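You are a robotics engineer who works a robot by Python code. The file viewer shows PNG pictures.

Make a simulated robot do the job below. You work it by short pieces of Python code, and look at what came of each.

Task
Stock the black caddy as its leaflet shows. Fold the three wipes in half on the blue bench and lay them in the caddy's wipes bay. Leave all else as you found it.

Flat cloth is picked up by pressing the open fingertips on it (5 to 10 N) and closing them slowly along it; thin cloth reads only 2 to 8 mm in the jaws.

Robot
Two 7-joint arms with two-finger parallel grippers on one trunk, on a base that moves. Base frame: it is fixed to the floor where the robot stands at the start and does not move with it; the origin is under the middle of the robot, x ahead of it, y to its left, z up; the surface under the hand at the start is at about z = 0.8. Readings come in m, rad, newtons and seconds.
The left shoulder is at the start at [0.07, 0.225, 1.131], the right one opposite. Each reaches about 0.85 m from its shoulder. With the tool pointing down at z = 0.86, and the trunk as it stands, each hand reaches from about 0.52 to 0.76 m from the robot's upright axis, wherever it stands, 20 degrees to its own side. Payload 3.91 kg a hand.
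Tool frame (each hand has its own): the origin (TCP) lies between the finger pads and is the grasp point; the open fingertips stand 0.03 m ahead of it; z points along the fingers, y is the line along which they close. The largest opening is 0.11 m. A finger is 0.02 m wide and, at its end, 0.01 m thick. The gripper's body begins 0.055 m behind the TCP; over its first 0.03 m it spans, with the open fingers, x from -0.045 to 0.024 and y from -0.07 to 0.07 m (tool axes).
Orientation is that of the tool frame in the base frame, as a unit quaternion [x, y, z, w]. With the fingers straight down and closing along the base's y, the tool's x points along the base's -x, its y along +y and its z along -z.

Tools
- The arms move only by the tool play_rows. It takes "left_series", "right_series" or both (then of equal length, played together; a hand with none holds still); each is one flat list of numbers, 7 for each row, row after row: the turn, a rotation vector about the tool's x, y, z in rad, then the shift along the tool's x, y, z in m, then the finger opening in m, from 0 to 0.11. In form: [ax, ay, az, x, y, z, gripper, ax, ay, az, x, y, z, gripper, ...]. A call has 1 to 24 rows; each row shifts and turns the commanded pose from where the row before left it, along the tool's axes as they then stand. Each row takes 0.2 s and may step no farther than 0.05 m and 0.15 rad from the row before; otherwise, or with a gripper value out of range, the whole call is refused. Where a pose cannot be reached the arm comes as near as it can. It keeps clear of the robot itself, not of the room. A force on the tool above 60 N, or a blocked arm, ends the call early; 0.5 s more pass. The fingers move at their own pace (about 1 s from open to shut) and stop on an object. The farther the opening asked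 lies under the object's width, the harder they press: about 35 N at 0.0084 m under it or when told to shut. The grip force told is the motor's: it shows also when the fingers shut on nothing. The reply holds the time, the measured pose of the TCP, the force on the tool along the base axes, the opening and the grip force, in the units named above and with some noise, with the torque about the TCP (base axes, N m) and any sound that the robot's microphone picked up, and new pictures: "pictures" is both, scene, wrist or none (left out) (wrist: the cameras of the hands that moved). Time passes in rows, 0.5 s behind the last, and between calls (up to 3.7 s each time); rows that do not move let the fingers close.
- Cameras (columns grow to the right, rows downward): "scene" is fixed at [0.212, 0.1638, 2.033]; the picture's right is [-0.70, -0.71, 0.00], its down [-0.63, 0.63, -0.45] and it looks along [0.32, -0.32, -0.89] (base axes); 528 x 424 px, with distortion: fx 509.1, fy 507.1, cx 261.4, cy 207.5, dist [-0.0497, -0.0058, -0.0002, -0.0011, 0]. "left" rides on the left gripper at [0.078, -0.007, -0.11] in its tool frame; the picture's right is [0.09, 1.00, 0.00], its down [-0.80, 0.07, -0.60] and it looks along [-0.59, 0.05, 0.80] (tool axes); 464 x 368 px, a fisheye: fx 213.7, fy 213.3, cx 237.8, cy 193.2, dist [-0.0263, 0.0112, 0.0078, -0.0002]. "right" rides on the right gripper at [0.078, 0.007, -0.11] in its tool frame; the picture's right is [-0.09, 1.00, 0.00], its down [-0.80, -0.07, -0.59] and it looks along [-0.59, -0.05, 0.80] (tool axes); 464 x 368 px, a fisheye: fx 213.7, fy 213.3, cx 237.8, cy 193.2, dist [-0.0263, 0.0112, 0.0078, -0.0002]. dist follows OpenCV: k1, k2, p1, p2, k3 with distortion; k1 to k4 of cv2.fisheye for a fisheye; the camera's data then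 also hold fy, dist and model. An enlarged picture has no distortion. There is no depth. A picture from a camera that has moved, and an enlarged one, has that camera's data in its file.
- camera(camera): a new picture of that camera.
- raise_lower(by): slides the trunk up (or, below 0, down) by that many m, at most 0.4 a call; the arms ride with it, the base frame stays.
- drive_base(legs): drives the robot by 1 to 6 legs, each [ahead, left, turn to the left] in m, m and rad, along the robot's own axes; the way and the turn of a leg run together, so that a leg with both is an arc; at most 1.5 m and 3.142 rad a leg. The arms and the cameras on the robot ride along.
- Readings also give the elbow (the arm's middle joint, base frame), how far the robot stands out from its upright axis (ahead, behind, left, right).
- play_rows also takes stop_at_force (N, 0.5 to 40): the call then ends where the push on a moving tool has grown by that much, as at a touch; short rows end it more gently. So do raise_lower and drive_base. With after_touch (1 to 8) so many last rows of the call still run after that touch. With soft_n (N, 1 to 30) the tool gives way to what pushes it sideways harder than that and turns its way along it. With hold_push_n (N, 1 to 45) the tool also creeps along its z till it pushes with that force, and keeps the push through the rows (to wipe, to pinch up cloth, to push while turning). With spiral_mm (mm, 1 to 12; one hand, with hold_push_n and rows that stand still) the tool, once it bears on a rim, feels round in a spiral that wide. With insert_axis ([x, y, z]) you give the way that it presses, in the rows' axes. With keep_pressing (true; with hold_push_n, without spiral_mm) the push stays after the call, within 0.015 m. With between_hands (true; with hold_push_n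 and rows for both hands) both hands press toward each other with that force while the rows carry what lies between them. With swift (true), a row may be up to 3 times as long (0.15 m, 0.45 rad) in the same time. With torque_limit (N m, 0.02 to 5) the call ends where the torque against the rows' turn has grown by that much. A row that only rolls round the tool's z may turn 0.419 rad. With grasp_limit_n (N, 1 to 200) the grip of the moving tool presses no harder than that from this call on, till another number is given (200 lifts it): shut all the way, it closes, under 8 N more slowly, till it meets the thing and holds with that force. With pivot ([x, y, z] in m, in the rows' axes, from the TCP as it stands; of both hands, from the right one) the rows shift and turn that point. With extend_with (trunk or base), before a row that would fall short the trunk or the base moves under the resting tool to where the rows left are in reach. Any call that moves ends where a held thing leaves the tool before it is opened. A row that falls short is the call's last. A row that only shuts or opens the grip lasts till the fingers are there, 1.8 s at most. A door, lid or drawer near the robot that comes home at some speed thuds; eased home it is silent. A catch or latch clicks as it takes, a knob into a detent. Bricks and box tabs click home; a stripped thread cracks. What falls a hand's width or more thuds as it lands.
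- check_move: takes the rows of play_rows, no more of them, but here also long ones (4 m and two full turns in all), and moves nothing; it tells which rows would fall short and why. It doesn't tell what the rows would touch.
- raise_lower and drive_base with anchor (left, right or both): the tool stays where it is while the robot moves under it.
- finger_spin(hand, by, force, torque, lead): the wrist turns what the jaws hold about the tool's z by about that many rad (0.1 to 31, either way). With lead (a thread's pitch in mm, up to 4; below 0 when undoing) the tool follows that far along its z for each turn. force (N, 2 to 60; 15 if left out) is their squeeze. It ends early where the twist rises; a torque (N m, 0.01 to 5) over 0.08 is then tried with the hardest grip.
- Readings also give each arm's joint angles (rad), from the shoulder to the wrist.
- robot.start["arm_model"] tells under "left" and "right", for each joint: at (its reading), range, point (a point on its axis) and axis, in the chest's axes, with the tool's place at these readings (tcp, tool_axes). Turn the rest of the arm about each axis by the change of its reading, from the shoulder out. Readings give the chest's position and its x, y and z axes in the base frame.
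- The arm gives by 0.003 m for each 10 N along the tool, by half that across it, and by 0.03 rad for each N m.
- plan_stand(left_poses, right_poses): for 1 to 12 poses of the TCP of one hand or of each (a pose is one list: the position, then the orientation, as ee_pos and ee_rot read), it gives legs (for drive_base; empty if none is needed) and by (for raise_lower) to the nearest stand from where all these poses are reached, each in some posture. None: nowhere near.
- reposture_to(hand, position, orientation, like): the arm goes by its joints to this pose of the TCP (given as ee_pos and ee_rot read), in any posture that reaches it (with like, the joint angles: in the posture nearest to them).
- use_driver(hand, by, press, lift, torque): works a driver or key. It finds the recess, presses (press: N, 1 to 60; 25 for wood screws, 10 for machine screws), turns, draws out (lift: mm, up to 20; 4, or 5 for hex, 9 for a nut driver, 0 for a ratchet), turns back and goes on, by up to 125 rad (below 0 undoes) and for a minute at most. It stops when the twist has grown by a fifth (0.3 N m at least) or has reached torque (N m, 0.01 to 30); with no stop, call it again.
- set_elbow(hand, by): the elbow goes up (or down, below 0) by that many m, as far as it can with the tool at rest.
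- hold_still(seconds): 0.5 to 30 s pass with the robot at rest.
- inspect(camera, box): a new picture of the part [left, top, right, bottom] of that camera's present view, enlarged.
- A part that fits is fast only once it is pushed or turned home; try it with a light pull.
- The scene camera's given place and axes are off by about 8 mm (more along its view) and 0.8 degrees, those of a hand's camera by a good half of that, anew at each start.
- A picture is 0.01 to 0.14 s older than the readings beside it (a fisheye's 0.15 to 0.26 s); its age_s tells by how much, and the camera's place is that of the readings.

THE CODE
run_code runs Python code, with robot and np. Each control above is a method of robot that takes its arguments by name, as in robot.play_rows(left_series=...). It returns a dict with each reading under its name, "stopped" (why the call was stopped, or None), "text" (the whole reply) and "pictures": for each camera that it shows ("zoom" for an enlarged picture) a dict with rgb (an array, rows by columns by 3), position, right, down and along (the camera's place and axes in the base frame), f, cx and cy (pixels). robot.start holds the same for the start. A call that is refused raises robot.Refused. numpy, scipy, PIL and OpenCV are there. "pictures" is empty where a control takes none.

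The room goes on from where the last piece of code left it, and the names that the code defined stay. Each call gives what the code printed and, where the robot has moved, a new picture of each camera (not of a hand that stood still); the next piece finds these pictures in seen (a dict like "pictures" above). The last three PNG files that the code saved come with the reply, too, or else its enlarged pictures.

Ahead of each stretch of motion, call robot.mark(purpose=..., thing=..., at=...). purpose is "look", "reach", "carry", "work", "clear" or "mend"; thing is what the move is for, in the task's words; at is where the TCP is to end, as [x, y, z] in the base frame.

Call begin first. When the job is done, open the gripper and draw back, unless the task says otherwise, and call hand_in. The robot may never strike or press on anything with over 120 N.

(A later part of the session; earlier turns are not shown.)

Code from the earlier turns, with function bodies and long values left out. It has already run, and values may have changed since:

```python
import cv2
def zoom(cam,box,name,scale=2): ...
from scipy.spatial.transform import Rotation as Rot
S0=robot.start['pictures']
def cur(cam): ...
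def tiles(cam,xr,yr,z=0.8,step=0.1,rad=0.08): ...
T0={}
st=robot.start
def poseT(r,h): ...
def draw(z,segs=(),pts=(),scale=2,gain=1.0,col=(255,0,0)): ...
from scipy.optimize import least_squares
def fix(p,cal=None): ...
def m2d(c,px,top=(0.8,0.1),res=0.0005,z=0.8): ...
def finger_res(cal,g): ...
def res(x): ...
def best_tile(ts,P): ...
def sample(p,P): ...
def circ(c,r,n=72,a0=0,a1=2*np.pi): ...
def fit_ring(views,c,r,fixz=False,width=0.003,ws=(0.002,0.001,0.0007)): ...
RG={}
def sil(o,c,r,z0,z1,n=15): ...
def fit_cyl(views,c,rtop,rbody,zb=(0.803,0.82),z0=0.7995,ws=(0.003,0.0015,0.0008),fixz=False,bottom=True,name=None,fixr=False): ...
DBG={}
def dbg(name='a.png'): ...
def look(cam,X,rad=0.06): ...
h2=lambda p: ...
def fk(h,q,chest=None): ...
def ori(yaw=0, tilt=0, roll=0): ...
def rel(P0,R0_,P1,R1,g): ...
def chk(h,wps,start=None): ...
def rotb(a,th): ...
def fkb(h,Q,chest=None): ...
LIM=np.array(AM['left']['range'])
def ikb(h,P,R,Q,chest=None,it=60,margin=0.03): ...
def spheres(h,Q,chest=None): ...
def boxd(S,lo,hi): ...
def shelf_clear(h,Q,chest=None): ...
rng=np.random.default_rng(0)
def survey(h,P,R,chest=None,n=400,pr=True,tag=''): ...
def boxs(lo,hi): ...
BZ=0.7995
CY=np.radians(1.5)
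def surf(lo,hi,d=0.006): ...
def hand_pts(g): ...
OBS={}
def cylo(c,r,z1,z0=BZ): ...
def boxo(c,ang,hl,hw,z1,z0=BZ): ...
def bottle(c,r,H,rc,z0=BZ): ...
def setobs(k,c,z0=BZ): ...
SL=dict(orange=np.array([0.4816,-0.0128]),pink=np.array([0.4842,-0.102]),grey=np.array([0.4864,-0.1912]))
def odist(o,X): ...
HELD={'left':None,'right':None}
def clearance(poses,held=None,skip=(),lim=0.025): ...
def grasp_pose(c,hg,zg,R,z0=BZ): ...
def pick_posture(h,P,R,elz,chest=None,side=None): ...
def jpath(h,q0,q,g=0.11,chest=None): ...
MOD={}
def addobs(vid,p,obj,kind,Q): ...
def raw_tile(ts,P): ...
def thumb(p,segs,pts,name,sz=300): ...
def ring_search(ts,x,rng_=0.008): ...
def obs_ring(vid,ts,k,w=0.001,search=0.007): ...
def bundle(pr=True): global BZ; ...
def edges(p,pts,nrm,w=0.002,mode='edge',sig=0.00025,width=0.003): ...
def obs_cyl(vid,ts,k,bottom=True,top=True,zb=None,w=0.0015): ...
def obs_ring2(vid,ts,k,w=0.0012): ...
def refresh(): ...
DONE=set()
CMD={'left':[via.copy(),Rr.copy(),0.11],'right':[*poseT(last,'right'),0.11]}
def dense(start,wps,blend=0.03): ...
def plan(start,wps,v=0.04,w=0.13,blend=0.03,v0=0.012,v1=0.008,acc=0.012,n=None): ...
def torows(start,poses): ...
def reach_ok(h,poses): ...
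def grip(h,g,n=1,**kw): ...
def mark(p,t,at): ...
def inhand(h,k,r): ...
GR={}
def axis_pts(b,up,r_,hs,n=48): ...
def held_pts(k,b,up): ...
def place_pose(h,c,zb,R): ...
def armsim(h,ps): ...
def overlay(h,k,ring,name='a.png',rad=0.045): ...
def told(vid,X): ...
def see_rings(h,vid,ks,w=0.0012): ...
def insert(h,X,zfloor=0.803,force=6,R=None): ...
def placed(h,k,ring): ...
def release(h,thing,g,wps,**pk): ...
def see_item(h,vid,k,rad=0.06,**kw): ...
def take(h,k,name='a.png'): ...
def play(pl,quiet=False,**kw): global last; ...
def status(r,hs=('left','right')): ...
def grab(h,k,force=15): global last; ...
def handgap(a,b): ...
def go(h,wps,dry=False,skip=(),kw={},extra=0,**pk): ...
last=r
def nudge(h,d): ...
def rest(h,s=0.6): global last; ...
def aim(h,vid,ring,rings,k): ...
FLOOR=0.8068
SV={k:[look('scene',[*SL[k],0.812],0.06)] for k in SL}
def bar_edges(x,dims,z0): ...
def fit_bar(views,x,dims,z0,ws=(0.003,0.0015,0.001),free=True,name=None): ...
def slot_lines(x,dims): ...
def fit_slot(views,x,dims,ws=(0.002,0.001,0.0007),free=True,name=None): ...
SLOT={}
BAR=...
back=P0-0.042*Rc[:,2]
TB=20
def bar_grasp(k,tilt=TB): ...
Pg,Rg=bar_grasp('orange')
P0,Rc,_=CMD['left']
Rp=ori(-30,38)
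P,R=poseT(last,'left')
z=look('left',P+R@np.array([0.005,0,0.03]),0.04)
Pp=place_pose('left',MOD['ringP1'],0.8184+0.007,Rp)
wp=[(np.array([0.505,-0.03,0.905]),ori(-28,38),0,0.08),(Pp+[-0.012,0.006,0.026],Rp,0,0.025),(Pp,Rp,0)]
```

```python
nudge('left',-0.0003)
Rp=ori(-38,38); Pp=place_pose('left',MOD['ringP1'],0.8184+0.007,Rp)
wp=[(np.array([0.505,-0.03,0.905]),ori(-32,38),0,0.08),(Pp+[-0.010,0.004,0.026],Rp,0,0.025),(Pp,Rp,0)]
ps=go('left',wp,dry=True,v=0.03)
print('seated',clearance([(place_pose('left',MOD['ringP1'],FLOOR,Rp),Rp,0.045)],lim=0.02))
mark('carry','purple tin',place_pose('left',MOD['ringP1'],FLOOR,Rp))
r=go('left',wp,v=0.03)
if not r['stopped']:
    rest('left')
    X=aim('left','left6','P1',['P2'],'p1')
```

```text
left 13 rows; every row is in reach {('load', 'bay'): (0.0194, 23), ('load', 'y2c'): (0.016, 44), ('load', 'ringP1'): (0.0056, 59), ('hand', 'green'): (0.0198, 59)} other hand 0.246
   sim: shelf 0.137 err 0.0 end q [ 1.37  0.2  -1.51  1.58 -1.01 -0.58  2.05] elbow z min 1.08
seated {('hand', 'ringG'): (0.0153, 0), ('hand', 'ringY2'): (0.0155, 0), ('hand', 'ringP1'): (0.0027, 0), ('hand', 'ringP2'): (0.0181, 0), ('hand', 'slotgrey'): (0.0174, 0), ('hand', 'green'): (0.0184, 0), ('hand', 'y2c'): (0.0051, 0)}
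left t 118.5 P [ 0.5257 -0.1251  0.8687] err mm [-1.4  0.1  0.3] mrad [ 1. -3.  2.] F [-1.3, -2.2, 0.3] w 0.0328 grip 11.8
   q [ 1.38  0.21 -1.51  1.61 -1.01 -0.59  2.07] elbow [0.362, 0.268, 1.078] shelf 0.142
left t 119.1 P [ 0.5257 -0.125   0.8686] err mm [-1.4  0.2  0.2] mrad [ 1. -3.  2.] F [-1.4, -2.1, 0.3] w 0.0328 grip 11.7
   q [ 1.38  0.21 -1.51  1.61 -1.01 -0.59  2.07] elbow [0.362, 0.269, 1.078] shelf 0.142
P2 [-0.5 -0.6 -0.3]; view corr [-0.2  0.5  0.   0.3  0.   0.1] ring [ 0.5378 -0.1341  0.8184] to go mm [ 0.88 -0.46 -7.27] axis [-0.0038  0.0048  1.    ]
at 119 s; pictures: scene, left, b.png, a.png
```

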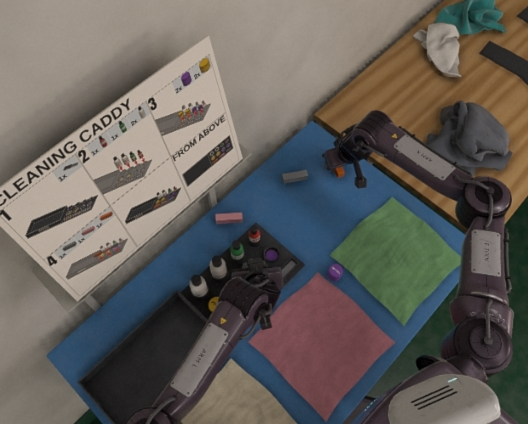

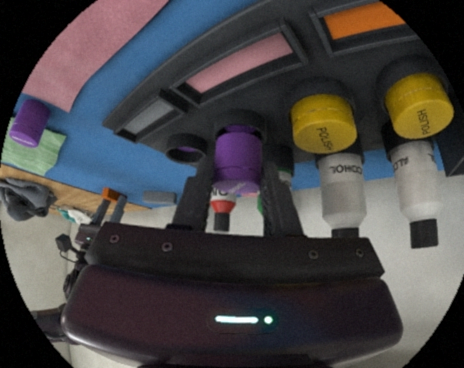

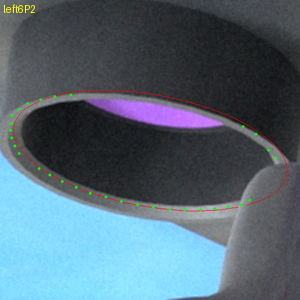

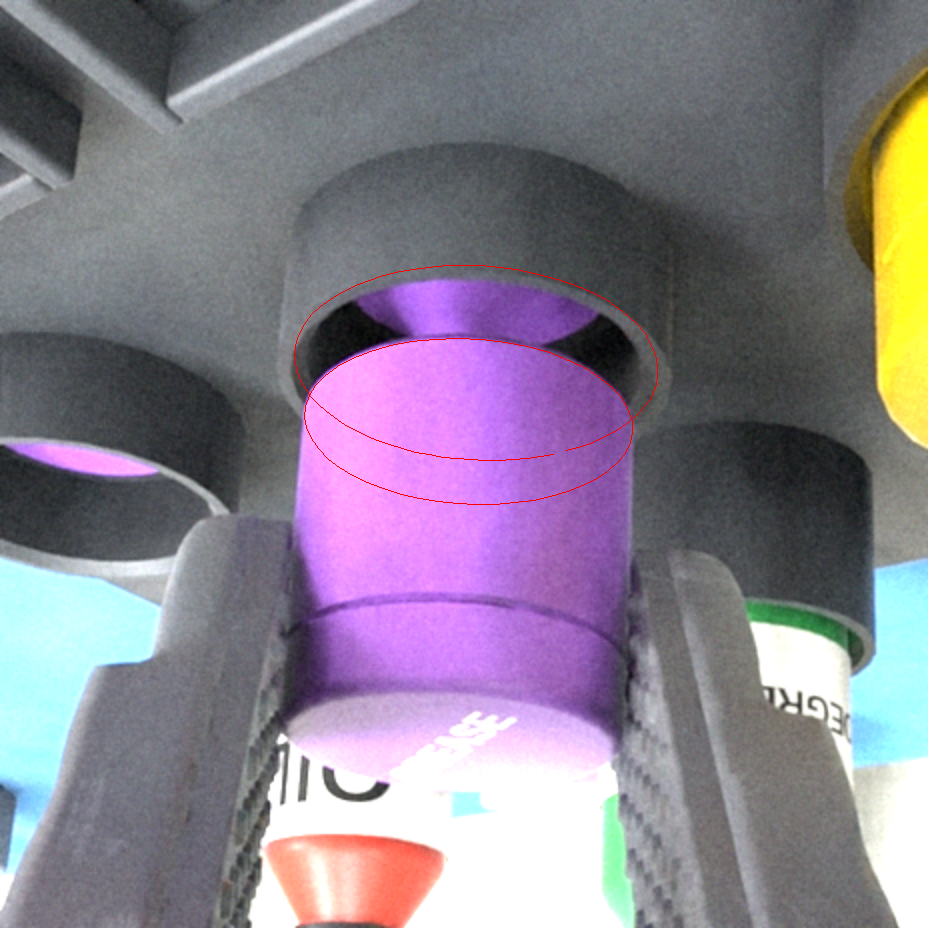

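```python
b=insert('left',X,zfloor=0.8055)
z=overlay('left','p1','P1')
placed('left','p1','P1'); refresh()
P0,Rc,_=CMD['left']; back=P0-0.045*Rc[:,2]
save=list(CMD['left']); CMD['left'][2]=0.044
for yaw,tilt in ((-55,30),(-45,25)):
    Rg=ori(yaw,tilt); Pg=grasp_pose(MOD['p2'],0.026,0.020,Rg,BZ)
    wp=[(back,Rc,0.044,0.0),(Pg-0.055*Rg[:,2]+[0.005,0.005,0.005],Rg,0.054,0.04),(Pg,Rg,0.054)]
    ps=go('left',wp,dry=True)
    R_=ori(-38,tilt); Pq=grasp_pose(MOD['ringP2'],0.026,0.020,R_,FLOOR); print(clearance([(Pq,R_,0.044)],lim=0.02)); armsim('left',[(Pq+[0,0,0.02],R_,0)]*3)
CMD['left']=save
```

```text
left t 120.7 P [ 0.5269 -0.1259  0.8501] err mm [-1.  -0.3  1.8] mrad [-1. -6.  5.] F [0.7, -1.6, 3.4] w 0.0328 grip 11.5
   q [ 1.35  0.21 -1.54  1.59 -0.96 -0.61  2.03] elbow [0.36, 0.268, 1.068] shelf 0.147
base of the item at [ 0.5383 -0.1345  0.8072] off [ 0.5 -0.5]
left 11 rows; every row is in reach {('hand', 'ringG'): (0.0156, 0), ('hand', 'ringY2'): (0.0155, 3), ('hand', 'ringP1'): (0.0023, 0), ('hand', 'ringP2'): (0.0186, 0), ('hand', 'slotgrey'): (0.0176, 1), ('hand', 'green'): (0.0188, 0), ('hand', 'y2c'): (0.0052, 0), ('hand', 'p1'): (0.0048, 3), ('hand', 'p2'): (0.008, 48), ('hand', 'bench'): (0.0139, 59)} other hand 0.179
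   sim: shelf 0.145 err 0.0 end q [ 1.36 -0.26 -1.57  1.39 -1.13 -0.51  2.09] elbow z min 1.07
{('hand', 'ringR'): (0.0153, 0), ('hand', 'ringP1'): (0.0175, 0), ('hand', 'ringP2'): (0.0019, 0), ('hand', 'slotgrey'): (0.0176, 0), ('hand', 'bench'): (0.0196, 0), ('hand', 'red'): (0.0189, 0), ('hand', 'p1'): (0.0068, 0)}
   sim: shelf 0.114 err 0.0 end q [ 1.41 -0.11 -1.47  1.2  -1.16 -0.48  2.05] elbow z min 1.09
left 11 rows; left hand would fall short: row 10, 11 (row 10: the arm would meet the robot's body; short by 0.003 m and 0.0 rad; no clear posture reaches the last pose from here; it does with the base -0.071 m ahead and -0.071 to the left; it does with the tool turned by [-0.175, 0.175, -0.105] rad about the base axes; with extend_with the robot looks for a place from which the rows are in reach) {('hand', 'ringG'): (0.0157, 0), ('hand', 'ringY2'): (0.0155, 3), ('hand', 'ringP1'): (0.0023, 0), ('hand', 'ringP2'): (0.0186, 0), ('hand', 'slotgrey'): (0.0176, 1), ('hand', 'green'): (0.0188, 0), ('hand', 'y2c'): (0.0052, 0), ('hand', 'p1'): (0.0048, 4), ('hand', 'p2'): (0.008, 49), ('hand', 'bench'): (0.0142, 59)} other hand 0.164
   sim: shelf 0.145 err 0.0 end q [ 1.38 -0.37 -1.55  1.25 -1.27 -0.51  2.29] elbow z min 1.07
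{('hand', 'ringR'): (0.0156, 0), ('hand', 'ringP1'): (0.0174, 0), ('hand', 'ringP2'): (0.0023, 0), ('hand', 'slotgrey'): (0.0169, 0), ('hand', 'red'): (0.0193, 0), ('hand', 'p1'): (0.0082, 0)}
   sim: shelf 0.1 err 0.0 end q [ 1.43 -0.18 -1.45  1.06 -1.24 -0.41  2.03] elbow z min 1.1
at 121 s; pictures: scene, left, a.png
```

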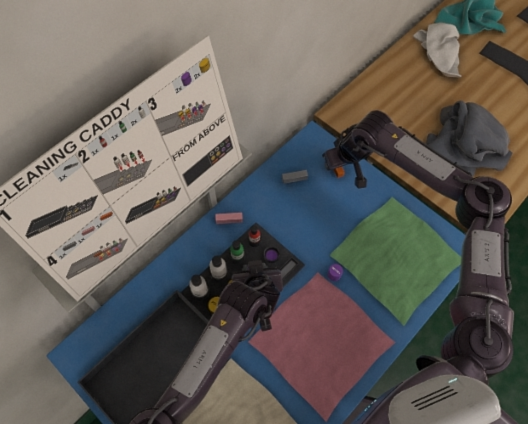

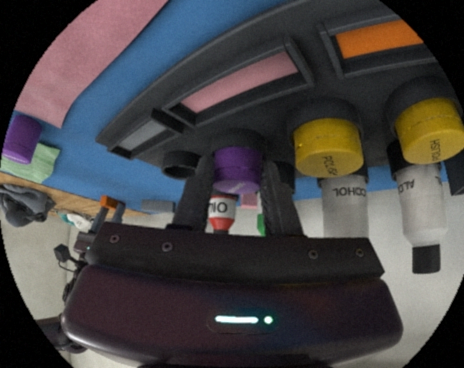

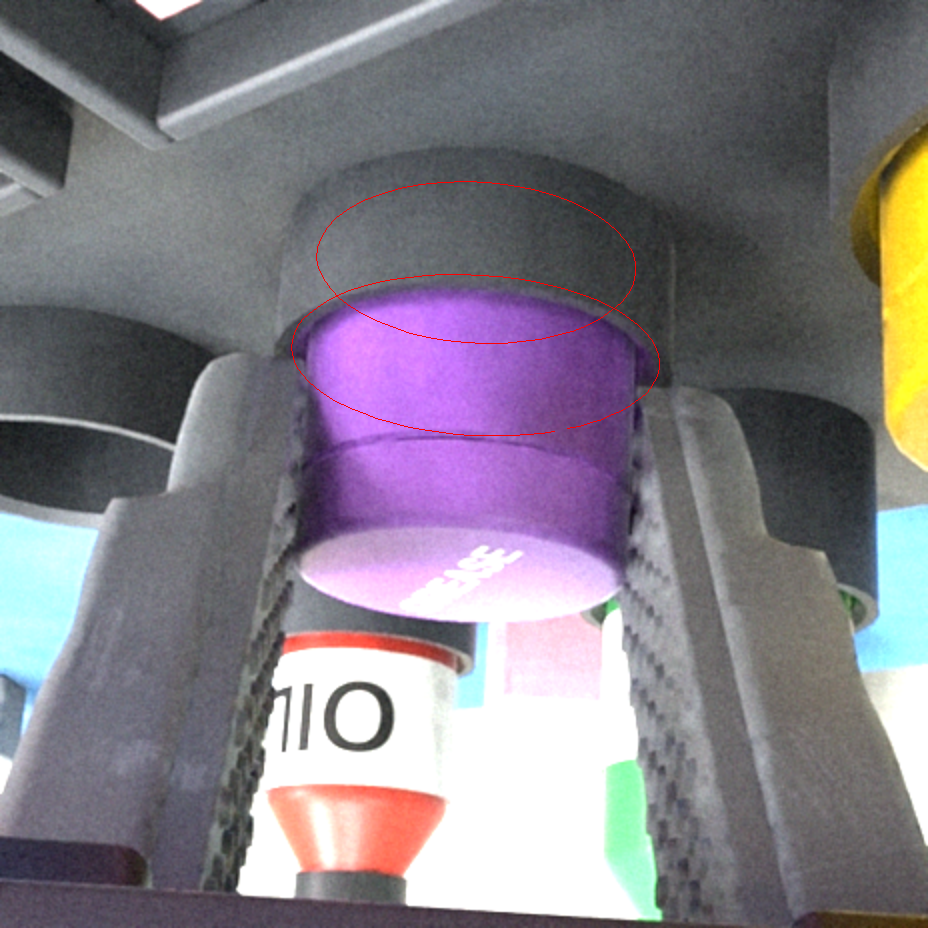

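```python
def release(h,thing,g,d,**pk):
    P,R,g0=CMD[h]; Pm,_=poseT(last,h); P1=P+[0,0,max(0,Pm[2]-P[2])]; back=P1-d*R[:,2]; mark('clear',thing,back)
    ps=([(P1,R,g0)] if P1[2]-P[2]>0.0008 else [])
    if not ps: P1=P
    ps+=[(P1,R,g)]+plan((P1,R,g),[(back,R,g)],v1=0.03,**pk); return play({h:ps})
release('left','purple tin',0.044,0.045)
Rg=ori(-62,32); Pg=grasp_pose(MOD['p2'],0.026,0.020,Rg,BZ)
wp=[(Pg-0.055*Rg[:,2]+[0.004,0.002,0.005],Rg,0.056,0.04),(Pg,Rg,0.056)]
ps=go('left',wp,dry=True); assert 'every row' in reach_ok('left',ps)
mark('reach','second purple tin',Pg)
r=go('left',wp,v0=0.02,extra=1)
grab('left','p2',force=25)
P0,Rc,_=CMD['left']; Rp=ori(-40,32)
Pp=place_pose('left',MOD['ringP2'],0.8184+0.007,Rp)
wp=[(P0+[0.004,0.002,0.026],Rc,0,0.02),(Pp+[-0.035,-0.016,0.008],Rp,0,0.03),(Pp,Rp,0)]
ps=go('left',wp,dry=True,v=0.025)
print('seated',clearance([(place_pose('left',MOD['ringP2'],FLOOR,Rp),Rp,0.045)],lim=0.02))
```

```text
left t 122.5 P [ 0.5045 -0.1086  0.886 ] err mm [-1.6 -0.   0.4] mrad [-0. -6. -5.] F [-0.1, -1.3, -0.3] w 0.0436 grip 0.0
   q [ 1.4   0.27 -1.48  1.74 -1.09 -0.6   2.15] elbow [0.36, 0.287, 1.084] shelf 0.156
left 9 rows; every row is in reach {('hand', 'y2c'): (0.0192, 0), ('hand', 'p2'): (0.0097, 47), ('hand', 'bench'): (0.0138, 59)} other hand 0.184
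   sim: shelf 0.158 err 0.0 end q [ 1.36 -0.2  -1.59  1.44 -1.04 -0.46  1.95] elbow z min 1.07
left t 124.7 P [ 0.3856 -0.2645  0.8436] err mm [-1.5  0.1 -0.4] mrad [-2.  2.  1.] F [-0.6, -1.8, 0.0] w 0.0548 grip 0.1
   q [ 1.36 -0.18 -1.58  1.47 -1.05 -0.48  1.96] elbow [0.354, 0.15, 1.072] shelf 0.222
left t 126.4 P [ 0.3853 -0.2643  0.844 ] err mm [-1.8  0.3  0. ] mrad [-6. -1.  1.] F [-1.6, -1.7, -2.2] w 0.0324 grip 23.4
   q [ 1.36 -0.18 -1.58  1.47 -1.04 -0.48  1.96] elbow [0.355, 0.151, 1.071] shelf 0.222
off-centre before grip 1.56
side edges mm -0.0 0.1 near bottom edge (out +) mm 0.5
off-centre before grip 1.4
in-hand from pose before [0.0129 0.     0.0421] after [0.0131 0.     0.0426]
left 9 rows; every row is in reach {('hand', 'bench'): (0.0156, 0), ('load', 'bench'): (0.0032, 0), ('load', 'slotgrey'): (0.0172, 45), ('load', 'ringP2'): (0.0069, 59), ('hand', 'ringP2'): (0.0193, 59)} other hand 0.167
   sim: shelf 0.119 err 0.0 end q [ 1.42 -0.07 -1.5   1.26 -1.1  -0.46  2.04] elbow z min 1.08
seated {('hand', 'ringR'): (0.015, 0), ('hand', 'ringP1'): (0.0175, 0), ('hand', 'ringP2'): (0.0025, 0), ('hand', 'slotgrey'): (0.0163, 0), ('hand', 'bench'): (0.0196, 0), ('hand', 'red'): (0.0185, 0), ('hand', 'p1'): (0.0064, 0)}
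at 126 s; pictures: scene, left, a.png
```

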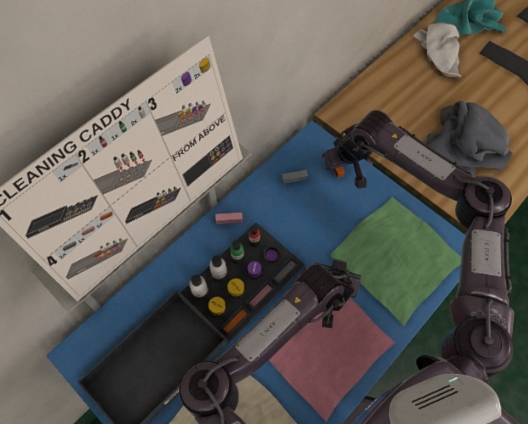

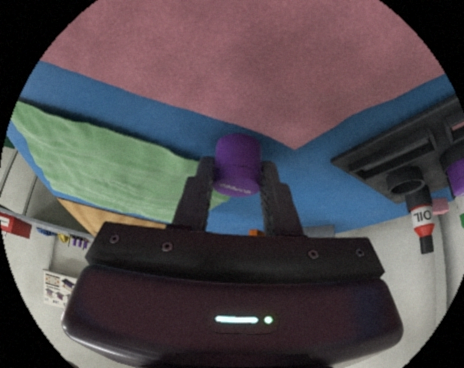

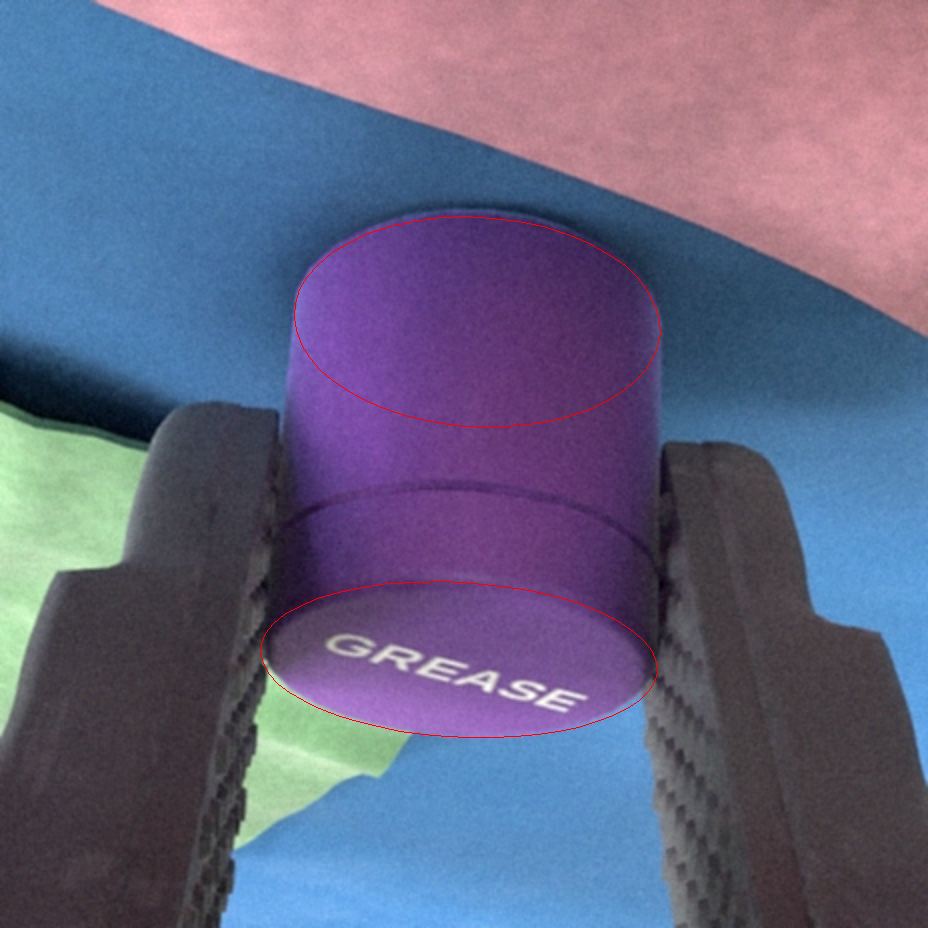

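```python
CMD['left'][0]=CMD['left'][0]+[-0.0013,0,0]
nudge('left',0.0003)
Pp=place_pose('left',MOD['ringP2'],0.8184+0.007,Rp)
wp=[(P0+[0.003,0.002,0.026],Rc,0,0.02),(Pp+[-0.035,-0.016,0.008],Rp,0,0.03),(Pp,Rp,0)]
mark('carry','second purple tin',place_pose('left',MOD['ringP2'],FLOOR,Rp))
r=go('left',wp,v=0.025)
if not r['stopped']:
    rest('left')
    X=MOD['ringP2'][:3]; P,R=poseT(last,'left'); print('to go',(X-P-R@GR['left'][0])*1000); z=overlay('left','p2','P2')
```

```text
left t 128.7 P [ 0.5317 -0.1899  0.8687] err mm [ 0.3 -0.3  0. ] mrad [ 3. -0.  1.] F [0.0, -2.0, -1.2] w 0.0324 grip 23.4
   q [ 1.44 -0.06 -1.51  1.28 -1.1  -0.46  2.06] elbow [0.366, 0.187, 1.094] shelf 0.121
left t 129.3 P [ 0.5314 -0.1898  0.8689] err mm [ 0.  -0.2  0.2] mrad [ 3.  1. -0.] F [0.6, -2.8, -1.3] w 0.0324 grip 23.6
   q [ 1.44 -0.06 -1.51  1.28 -1.1  -0.46  2.06] elbow [0.366, 0.187, 1.094] shelf 0.122
to go [ 0.0107  0.08   -7.1972]
at 129 s; pictures: scene, left, a.png
```

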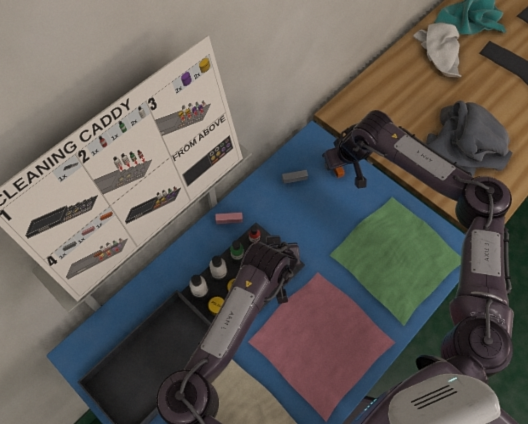

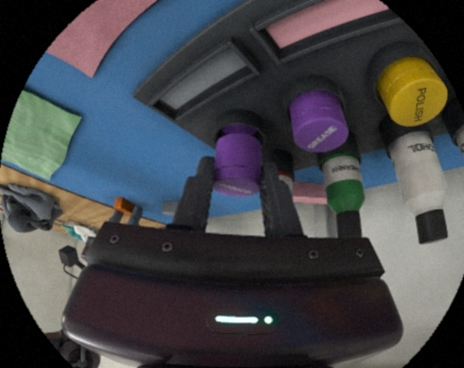

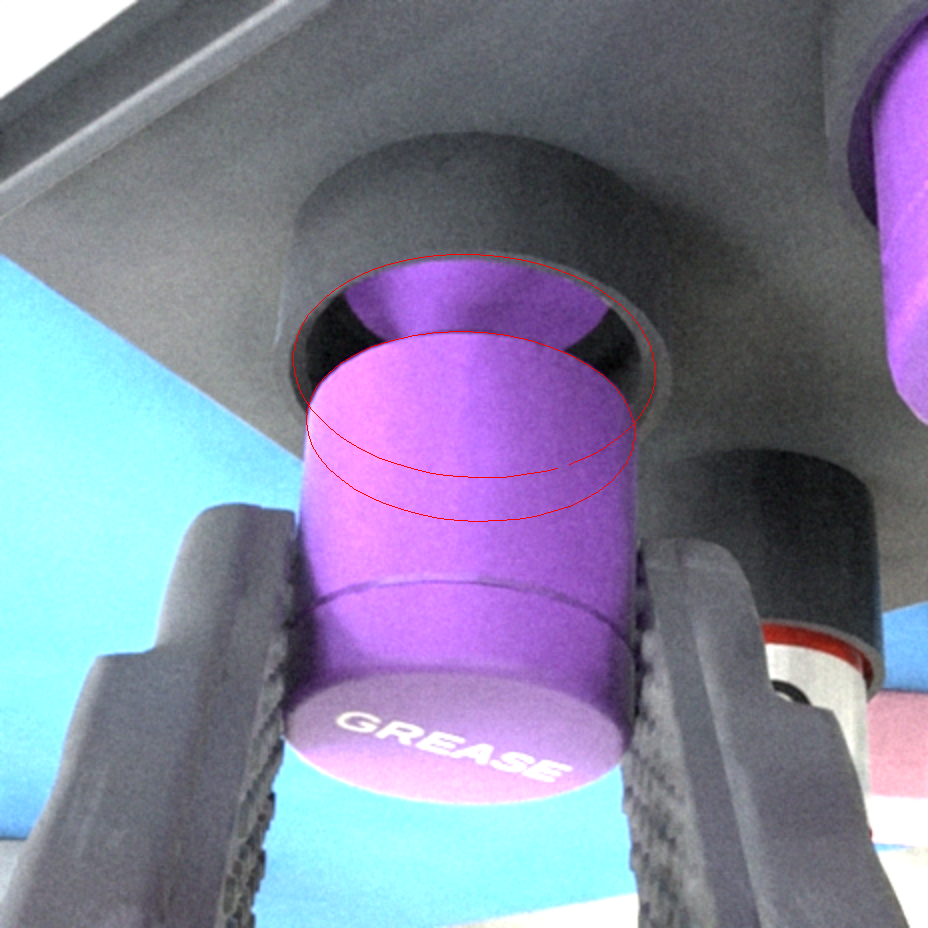

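```python
X=MOD['ringP2'][:3]+[-0.0003,0.00025,0]
b=insert('left',X,zfloor=0.8055)
z=overlay('left','p2','P2')
```

```text
left t 130.8 P [ 0.5314 -0.1893  0.8509] err mm [ 0.3 -0.   2.3] mrad [-3. -3. -1.] F [-0.6, -2.1, 3.8] w 0.0324 grip 23.3
   q [ 1.4  -0.06 -1.54  1.27 -1.05 -0.48  2.03] elbow [0.364, 0.188, 1.084] shelf 0.127
base of the item at [ 0.5402 -0.1967  0.8077] off [ 0.5 -0.1]
at 131 s; pictures: scene, left, a.png
```

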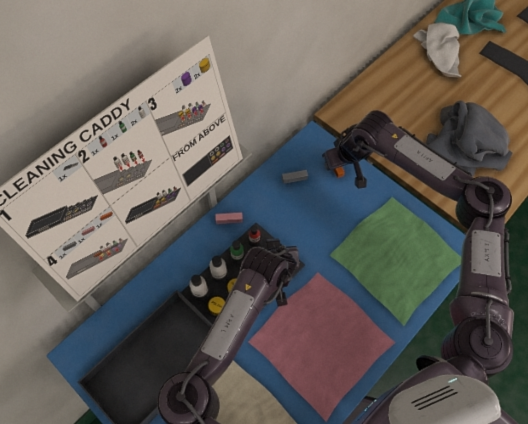

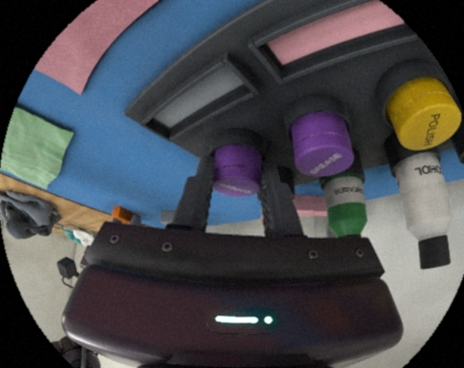

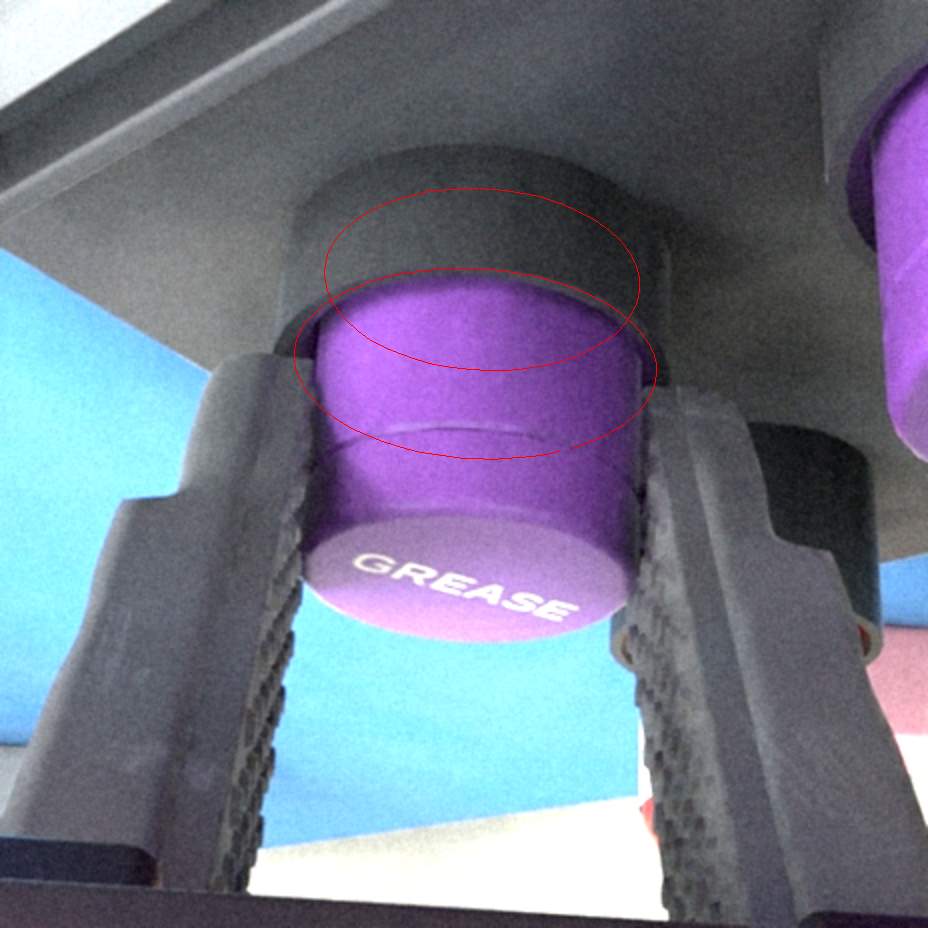

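```python
placed('left','p2','P2'); refresh()
def cori(h,lean=0,out=0,yaw=90):
    s=1 if h=='left' else -1
    return Rot.from_euler('y',-lean,degrees=True).as_matrix()@ori(-s*yaw,out)
def feas(h,P,R,ch,n=150):
    Q=rng.uniform([0.0,-0.3,-2.5,0.5,-1.4,-1.0,-0.5],[2.9,1.6,-0.2,2.4,0.5,1.5,2.5],(n,7)); Q,e=ikb(h,np.array(P),R,Q,ch,it=40,margin=0.08); Q=Q[(e<3e-4)&(Q[:,2]<0.3)]
    if not len(Q): return None
    m=np.minimum(Q-LIM[:,0],LIM[:,1]-Q).min(1); return Q[m.argmax()],m.max()
for bx in (-0.15,-0.22):
  for dz in (0.05,0.15,0.25,0.31):
    ch=(np.array([bx+0.004,0,1.13+dz]),np.eye(3)); s=''
    for x,z,lean in ((0.41,0.831,0),(0.30,0.95,0),(0.19,0.84,0),(0.19,0.84,-20),(0.29,0.831,0),(0.47,0.98,20),(0.595,0.845,15),(0.595,0.845,35)):
        f=feas('left',(x,0.10,z),cori('left',lean),ch); s+=' | %.2f/%d '%(x,lean)+('--' if f is None else '%.2f'%f[1])
    print(bx,dz,s)
zoom('scene',[300,330,440,424],'a.png')
```

```text
-0.15 0.05  | 0.41/0 0.39 | 0.30/0 0.37 | 0.19/0 0.35 | 0.19/-20 0.38 | 0.29/0 0.41 | 0.47/20 0.41 | 0.59/15 0.09 | 0.59/35 0.61
-0.15 0.15  | 0.41/0 0.44 | 0.30/0 0.40 | 0.19/0 0.43 | 0.19/-20 0.40 | 0.29/0 0.46 | 0.47/20 0.47 | 0.59/15 -- | 0.59/35 0.45
-0.15 0.25  | 0.41/0 0.45 | 0.30/0 0.44 | 0.19/0 0.55 | 0.19/-20 0.43 | 0.29/0 0.54 | 0.47/20 0.55 | 0.59/15 -- | 0.59/35 --
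-0.15 0.31  | 0.41/0 0.20 | 0.30/0 0.49 | 0.19/0 0.68 | 0.19/-20 0.45 | 0.29/0 0.60 | 0.47/20 0.62 | 0.59/15 -- | 0.59/35 --
-0.22 0.05  | 0.41/0 0.33 | 0.30/0 0.35 | 0.19/0 0.41 | 0.19/-20 0.35 | 0.29/0 0.40 | 0.47/20 0.40 | 0.59/15 -- | 0.59/35 --
-0.22 0.15  | 0.41/0 0.27 | 0.30/0 0.38 | 0.19/0 0.45 | 0.19/-20 0.38 | 0.29/0 0.45 | 0.47/20 0.47 | 0.59/15 -- | 0.59/35 --
-0.22 0.25  | 0.41/0 -- | 0.30/0 0.44 | 0.19/0 0.53 | 0.19/-20 0.40 | 0.29/0 0.53 | 0.47/20 0.52 | 0.59/15 -- | 0.59/35 --
-0.22 0.31  | 0.41/0 -- | 0.30/0 0.48 | 0.19/0 0.60 | 0.19/-20 0.41 | 0.29/0 0.49 | 0.47/20 0.44 | 0.59/15 -- | 0.59/35 --
at 131 s; pictures: a.png
```

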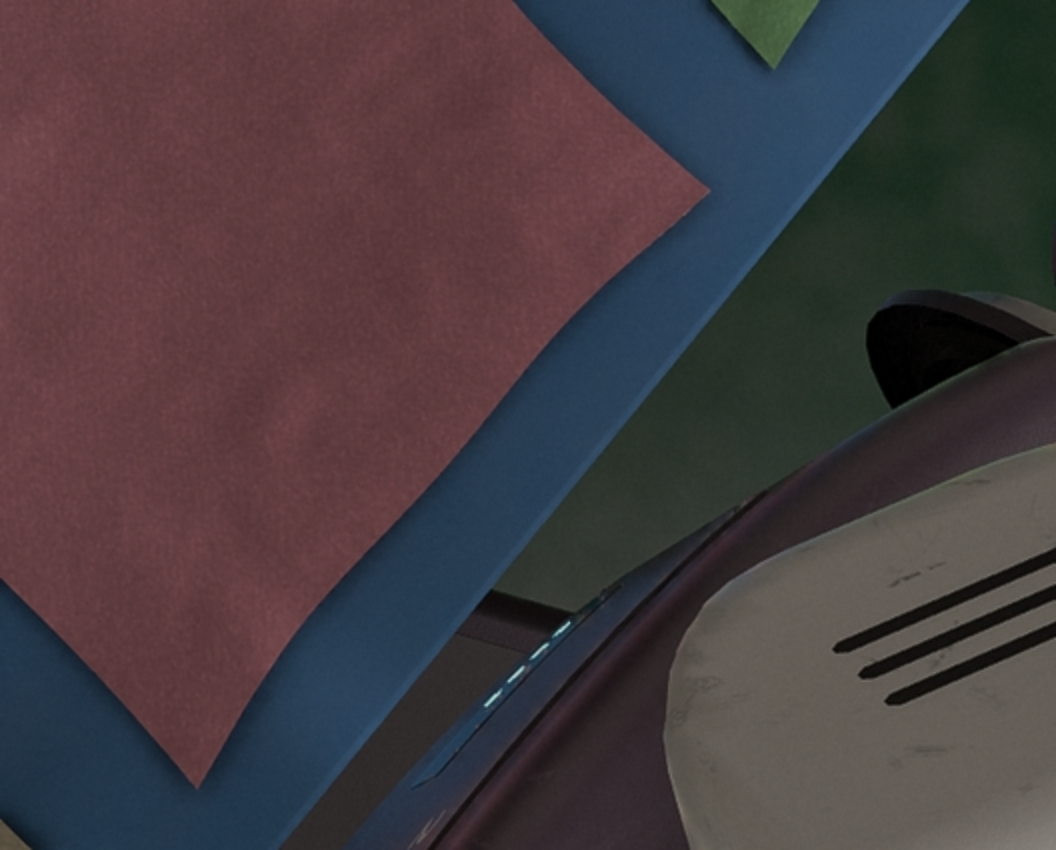

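```python
P0,Rc,_=CMD['left']; save=list(CMD['left']); CMD['left']=[P0+[0,0,0.002],Rc,0.044]
waitL=np.array([0.47,0.16,0.93])
wp=[(P0+[0,0,0.002]-0.05*Rc[:,2],Rc,0.044,0.02),(waitL,cori('left'),0.044)]
ps=go('left',wp,dry=True); CMD['left']=save
```

```text
left 13 rows; every row is in reach {('hand', 'ringR'): (0.0173, 0), ('hand', 'ringP1'): (0.0178, 2), ('hand', 'ringP2'): (0.0044, 0), ('hand', 'slotgrey'): (0.0169, 0), ('hand', 'p1'): (0.0066, 0), ('hand', 'p2'): (0.0049, 0)} other hand 0.188
   sim: shelf 0.109 err 0.0 end q [ 1.97  0.66 -1.88  1.82 -1.44  0.28  1.13] elbow z min 1.09
at 131 s; pictures: scene
```

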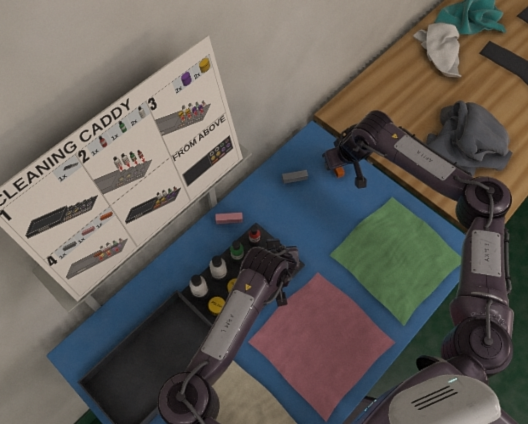

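```python
P0,Rc,g0=CMD['left']; P1=P0+[0,0,0.002]
mark('clear','second purple tin',waitL)
play({'left':[(P1,Rc,g0),(P1,Rc,0.044)]+plan((P1,Rc,0.044),[(P1-0.05*Rc[:,2],Rc,0.044,0.02),(waitL,ori(-82,12),0.04)])})
def bar_pts(g):
    c,u,up=g; v=np.cross(up,u); X=surf((-0.035,-0.01,0),(0.035,0.01,0.02),0.007); return c+X@np.array([u,v,up])
def bar_segs(g):
    c,u,up=g; v=np.cross(up,u); return [c+s@np.array([u,v,up]) for s in boxs((-0.035,-0.01,0),(0.035,0.01,0.02))]
def grab_bar(h,k,force=25):
    z=look(h,[*BAR[k][:2],0.81],0.05)
    y,e=fit_bar([z],BAR[k],(0.035,0.01,0.02),BZ,free=False); P,R=poseT(last,h); print('before: seen',y[:3]-BAR[k],'in tool',R.T@(np.r_[y[:2],BZ]-P))
    r=grip(h,0.0,grasp_limit_n=force); P,R=poseT(r,h)
    z=look(h,[*BAR[k][:2],0.81],0.05); y,e=fit_bar([z],y[:3],(0.035,0.01,0.02),BZ,free=False,ws=(0.0015,0.001))
    cs=R.T@(np.r_[y[:2],BZ]-P); cm=R.T@(np.r_[BAR[k][:2],BZ]-P); up=R.T@np.array([0,0,1.]); u=R.T@np.array([np.cos(y[2]),np.sin(y[2]),0])
    print('after: seen',cs,'model',cm,'axis',u,'up',up)
    c=(cs+cm)/2; c[1]=0; u[1]=0; u/=np.linalg.norm(u)
    GR[h]=(c,up); GB[h]=(c,u,up); HELD[h]=bar_pts(GB[h]); OBS.pop(k)
    draw(fix(z),[P+s@R.T for s in bar_segs(GB[h])],gain=1.5).save('a.png')
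GB={}
mark('reach','orange bar',CMD['right'][0])
grab_bar('right','orange')
P0,Rc,_=CMD['right']; Rp=ori(91.5,TB)
Pp=place_pose('right',SLOT['orange'],0.813+0.006,Rp)
wp=[(P0+[-0.004,0.004,0.028],Rc,0,0.02),(np.array([0.475,-0.32,0.885]),ori(55,TB),0,0.12),(Pp+[-0.012,-0.045,0.02],Rp,0,0.035),(Pp,Rp,0)]
ps=go('right',wp,dry=True,v=0.035)
print('seated',clearance([(place_pose('right',SLOT['orange'],FLOOR,Rp),Rp,0.03)],lim=0.02))
```

```text
left t 134.7 P [0.4706 0.1599 0.9298] err mm [ 0.6 -0.1 -0.2] mrad [-4.  0. -2.] F [-0.2, -1.9, -0.7] w 0.0416 grip 0.1
   q [ 1.99  0.84 -1.9   1.91 -1.25  0.32  1.24] elbow [0.269, 0.435, 1.214] shelf 0.116
before: seen [-0.0004 -0.0009  0.0001] in tool [ 0.006  -0.0007  0.0398]
right t 136.4 P [ 0.597  -0.5145  0.8405] err mm [ 0.3 -0.6 -0.2] mrad [-0. -2.  1.] F [-3.7, -0.8, 1.5] w 0.0192 grip 21.2
   q [ 1.52  1.09 -1.64  1.14 -1.14 -0.13  2.03] elbow [0.226, -0.482, 1.124] shelf 0.226
after: seen [ 0.0068 -0.      0.0396] model [0.0063 0.0003 0.0397] axis [-0.9389  0.0007  0.3441] up [-0.3441  0.0008 -0.9389]
right 23 rows; every row is in reach {('hand', 'bench'): (0.0148, 0), ('load', 'bench'): (0.0069, 0), ('load', 'slotorange'): (0.0059, 59), ('load', 'slotpink'): (0.0119, 56), ('hand', 'slotorange'): (0.0139, 59), ('hand', 'y1'): (0.0136, 59), ('load', 'bay'): (0.0104, 59), ('hand', 'ringY1'): (0.015, 59), ('load', 'ringY1'): (0.0198, 59)} other hand 0.134
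   sim: shelf 0.1 err 0.0 end q [ 1.56  0.53 -1.64  1.68 -1.18  0.14  1.14] elbow z min 1.13
seated {('hand', 'ringY1'): (0.0045, 0), ('hand', 'slotorange'): (0.0019, 0), ('hand', 'bench'): (0.0152, 0), ('hand', 'y1'): (0.0082, 0)}
at 136 s; pictures: scene, right, left, a.png
```

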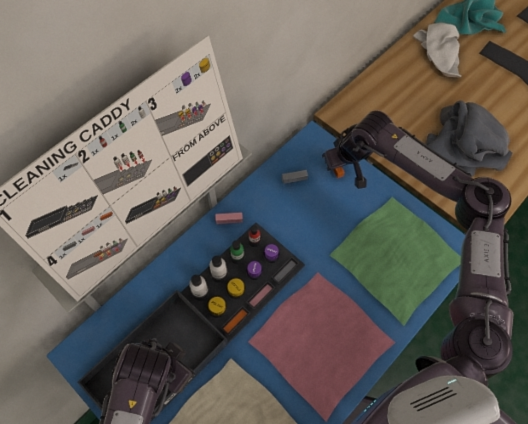

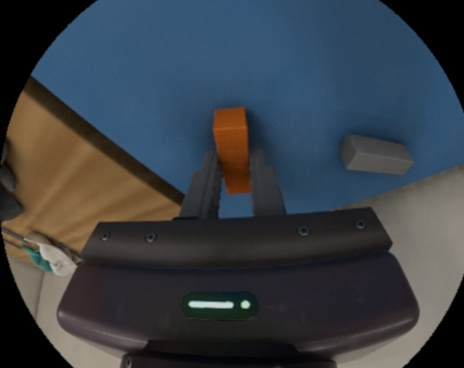

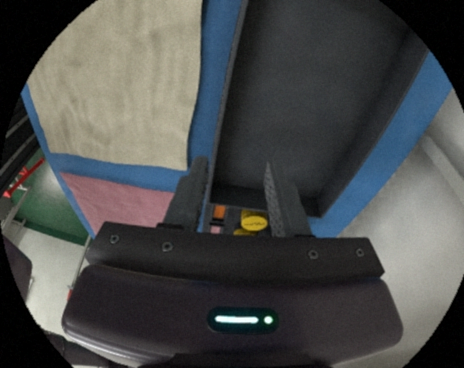

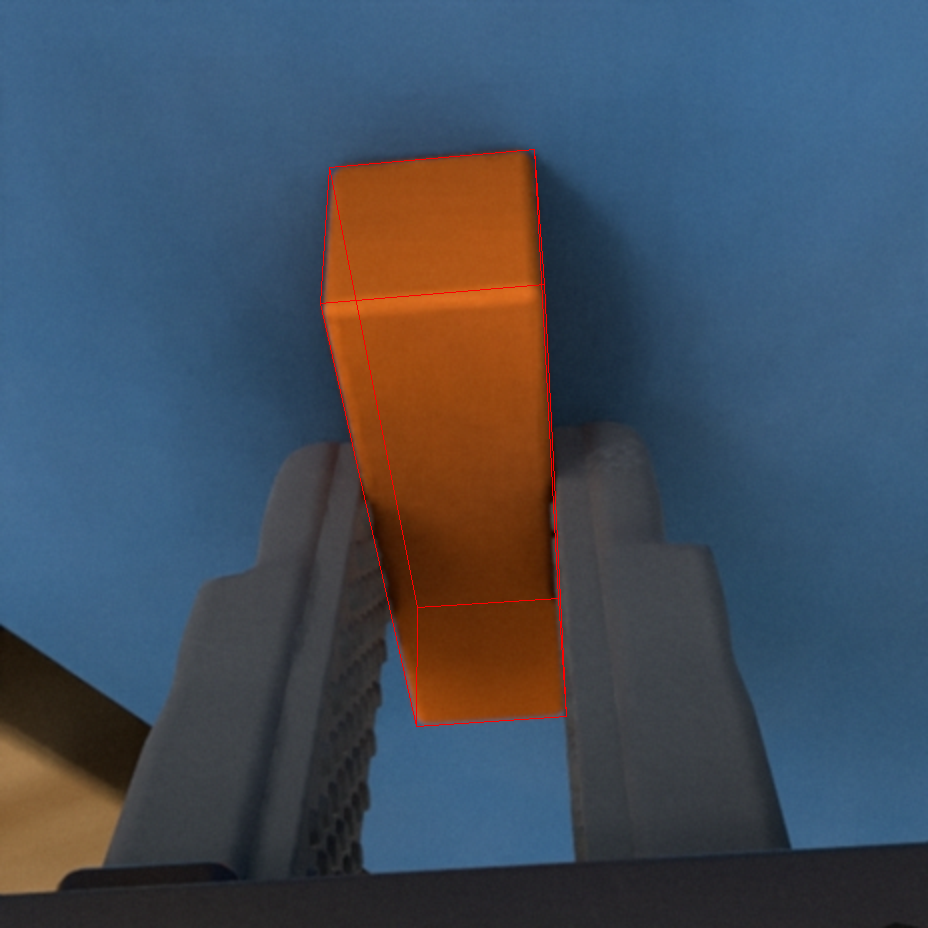

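```python
wp=[(P0+[-0.004,0.004,0.02],Rc,0,0.015),(np.array([0.49,-0.31,0.872]),ori(60,TB),0,0.12),(Pp+[-0.008,-0.045,0.014],Rp,0,0.03),(Pp,Rp,0)]
ps=go('right',wp,dry=True,v=0.035)
mark('carry','orange bar',place_pose('right',SLOT['orange'],FLOOR,Rp))
r=go('right',wp,v=0.035)
def aim_bar(h,k):
    rest(h); y0=SLOT[k]; P,R=poseT(last,h); z=look(h,[y0[0],y0[1],0.82],0.05)
    draw(fix(z),[P+s@R.T for s in bar_segs(GB[h])]+[np.array(e[:2]) for e in slot_lines(y0[:3],y0[3:])],gain=1.8).save('a.png')
    b=P+R@GB[h][0]; u=R@GB[h][1]; print('to go mm',((y0[:2]-b[:2])*1000).round(2),'height',b[2],'yaw off mrad',round((y0[2]-np.arctan2(u[1],u[0]))*1000,1),'pitch',u[2].round(4))
    for o in SLOT:
        if o!=k and o not in DONE:
            try:
                y,e=fit_slot([look(h,[*SLOT[o][:2],0.812],0.045)],SLOT[o][:3],SLOT[o][3:],free=False,name=o); print(o,((y[:3]-SLOT[o][:3])*1000).round(1))
            except Exception as ex: print(o,'not seen')
    DBG.clear()
if not r['stopped']: aim_bar('right','orange')
```

```text
right 23 rows; every row is in reach {('hand', 'bench'): (0.0148, 0), ('load', 'bench'): (0.0068, 0), ('load', 'slotgrey'): (0.0189, 35), ('load', 'ringP2'): (0.0165, 37), ('load', 'p2'): (0.0125, 37), ('hand', 'p2'): (0.0161, 39), ('load', 'slotpink'): (0.0104, 55), ('load', 'slotorange'): (0.0059, 59), ('hand', 'slotorange'): (0.0139, 59), ('hand', 'y1'): (0.0136, 59), ('load', 'bay'): (0.0104, 59), ('hand', 'ringY1'): (0.015, 59), ('load', 'ringY1'): (0.0198, 59)} other hand 0.134
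   sim: shelf 0.1 err 0.0 end q [ 1.57  0.53 -1.65  1.68 -1.18  0.14  1.14] elbow z min 1.13
right t 142.0 P [ 0.4812 -0.0213  0.8582] err mm [ 0.4 -0.3 -0.3] mrad [ 4. -2.  2.] F [-1.1, -2.0, 0.1] w 0.0192 grip 20.8
   q [ 1.58  0.54 -1.66  1.7  -1.16  0.13  1.15] elbow [0.338, -0.362, 1.135] shelf 0.104
right t 142.6 P [ 0.4813 -0.0214  0.8582] err mm [ 0.5 -0.4 -0.3] mrad [ 3. -2.  1.] F [-1.2, -2.1, 0.1] w 0.0192 grip 20.2
   q [ 1.58  0.54 -1.66  1.7  -1.16  0.13  1.15] elbow [0.338, -0.362, 1.136] shelf 0.104
to go mm [-0.59  0.27] height 0.8187413158651649 yaw off mrad -1.2 pitch 0.001
pink [-1.1  0.1 -2.3]
grey not seen
at 143 s; pictures: scene, right, a.png
```

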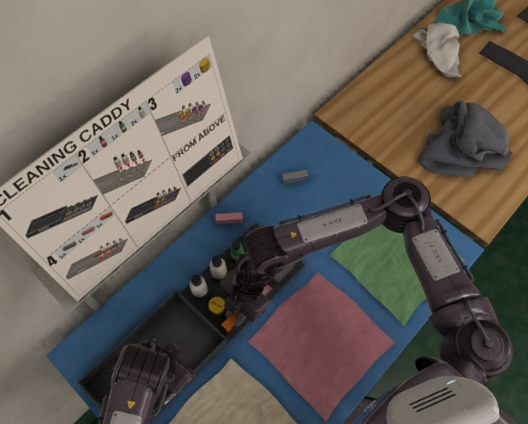

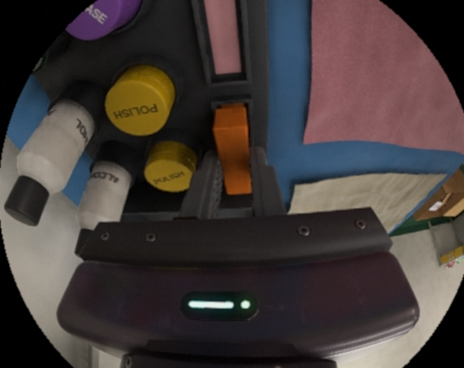

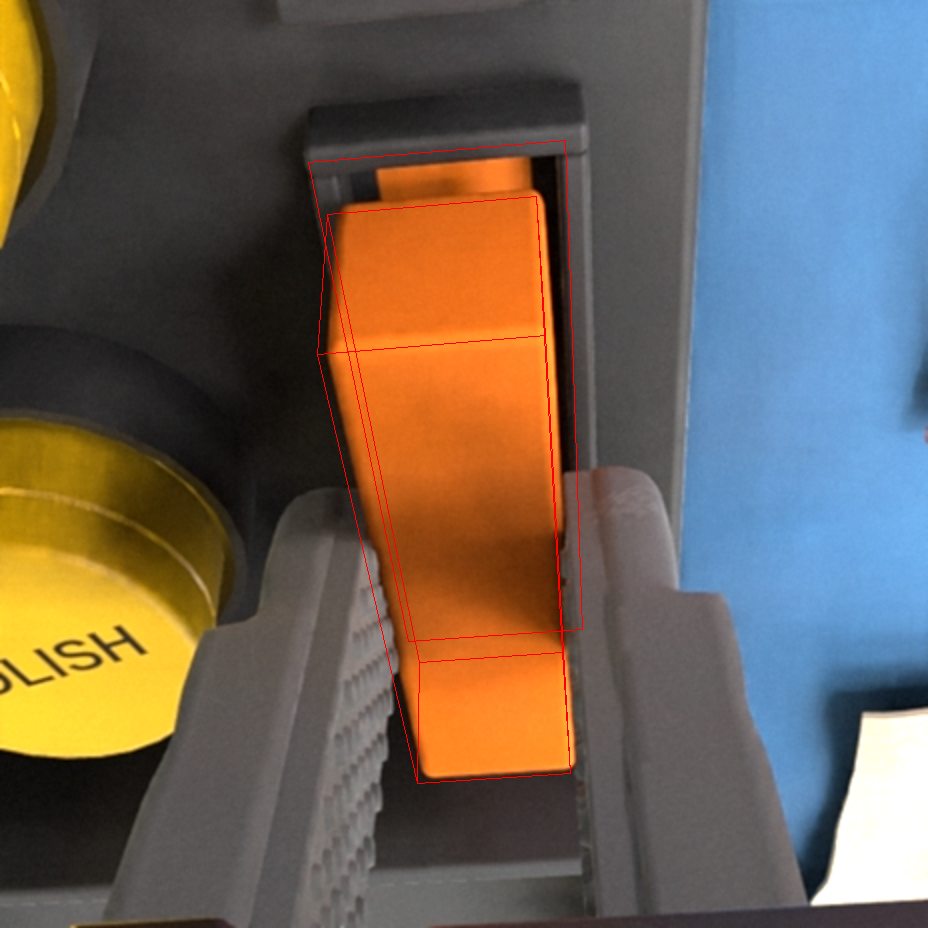

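```python
p=cur('right'); a=cv2.cvtColor(p['rgb'],cv2.COLOR_RGB2GRAY).astype(np.float32); b0=cv2.cvtColor(S0['right']['rgb'],cv2.COLOR_RGB2GRAY).astype(np.float32)
print(cv2.phaseCorrelate(a[280:330,160:290].copy(),b0[280:330,160:290].copy()))
P,R=poseT(last,'right')
for i in range(3):
    p=cur('right'); print(R.T@(p['position']-P),R.T@p['along'],R.T@p['right'])
P_,R_=poseT(st,'right'); p=S0['right']; print('start',R_.T@(p['position']-P_),R_.T@p['along'],R_.T@p['right'])
print(last['right_ee_rot'])
```

```text
((0.5008377060468661, 0.01958284195645632), 0.8811059137980143)
[ 0.0786  0.0073 -0.1101] [-0.5918 -0.0533  0.8044] [-0.0868  0.9962  0.0021]
[ 0.0786  0.0073 -0.1101] [-0.5918 -0.0533  0.8044] [-0.0868  0.9962  0.0021]
[ 0.0786  0.0073 -0.1101] [-0.5918 -0.0533  0.8044] [-0.0868  0.9962  0.0021]
start [ 0.0781  0.0061 -0.11  ] [-0.5919 -0.0514  0.8044] [-0.087   0.9962 -0.0002]
[0.706, -0.687, -0.125, -0.123]
at 143 s; pictures: none, as the robot has not moved
```

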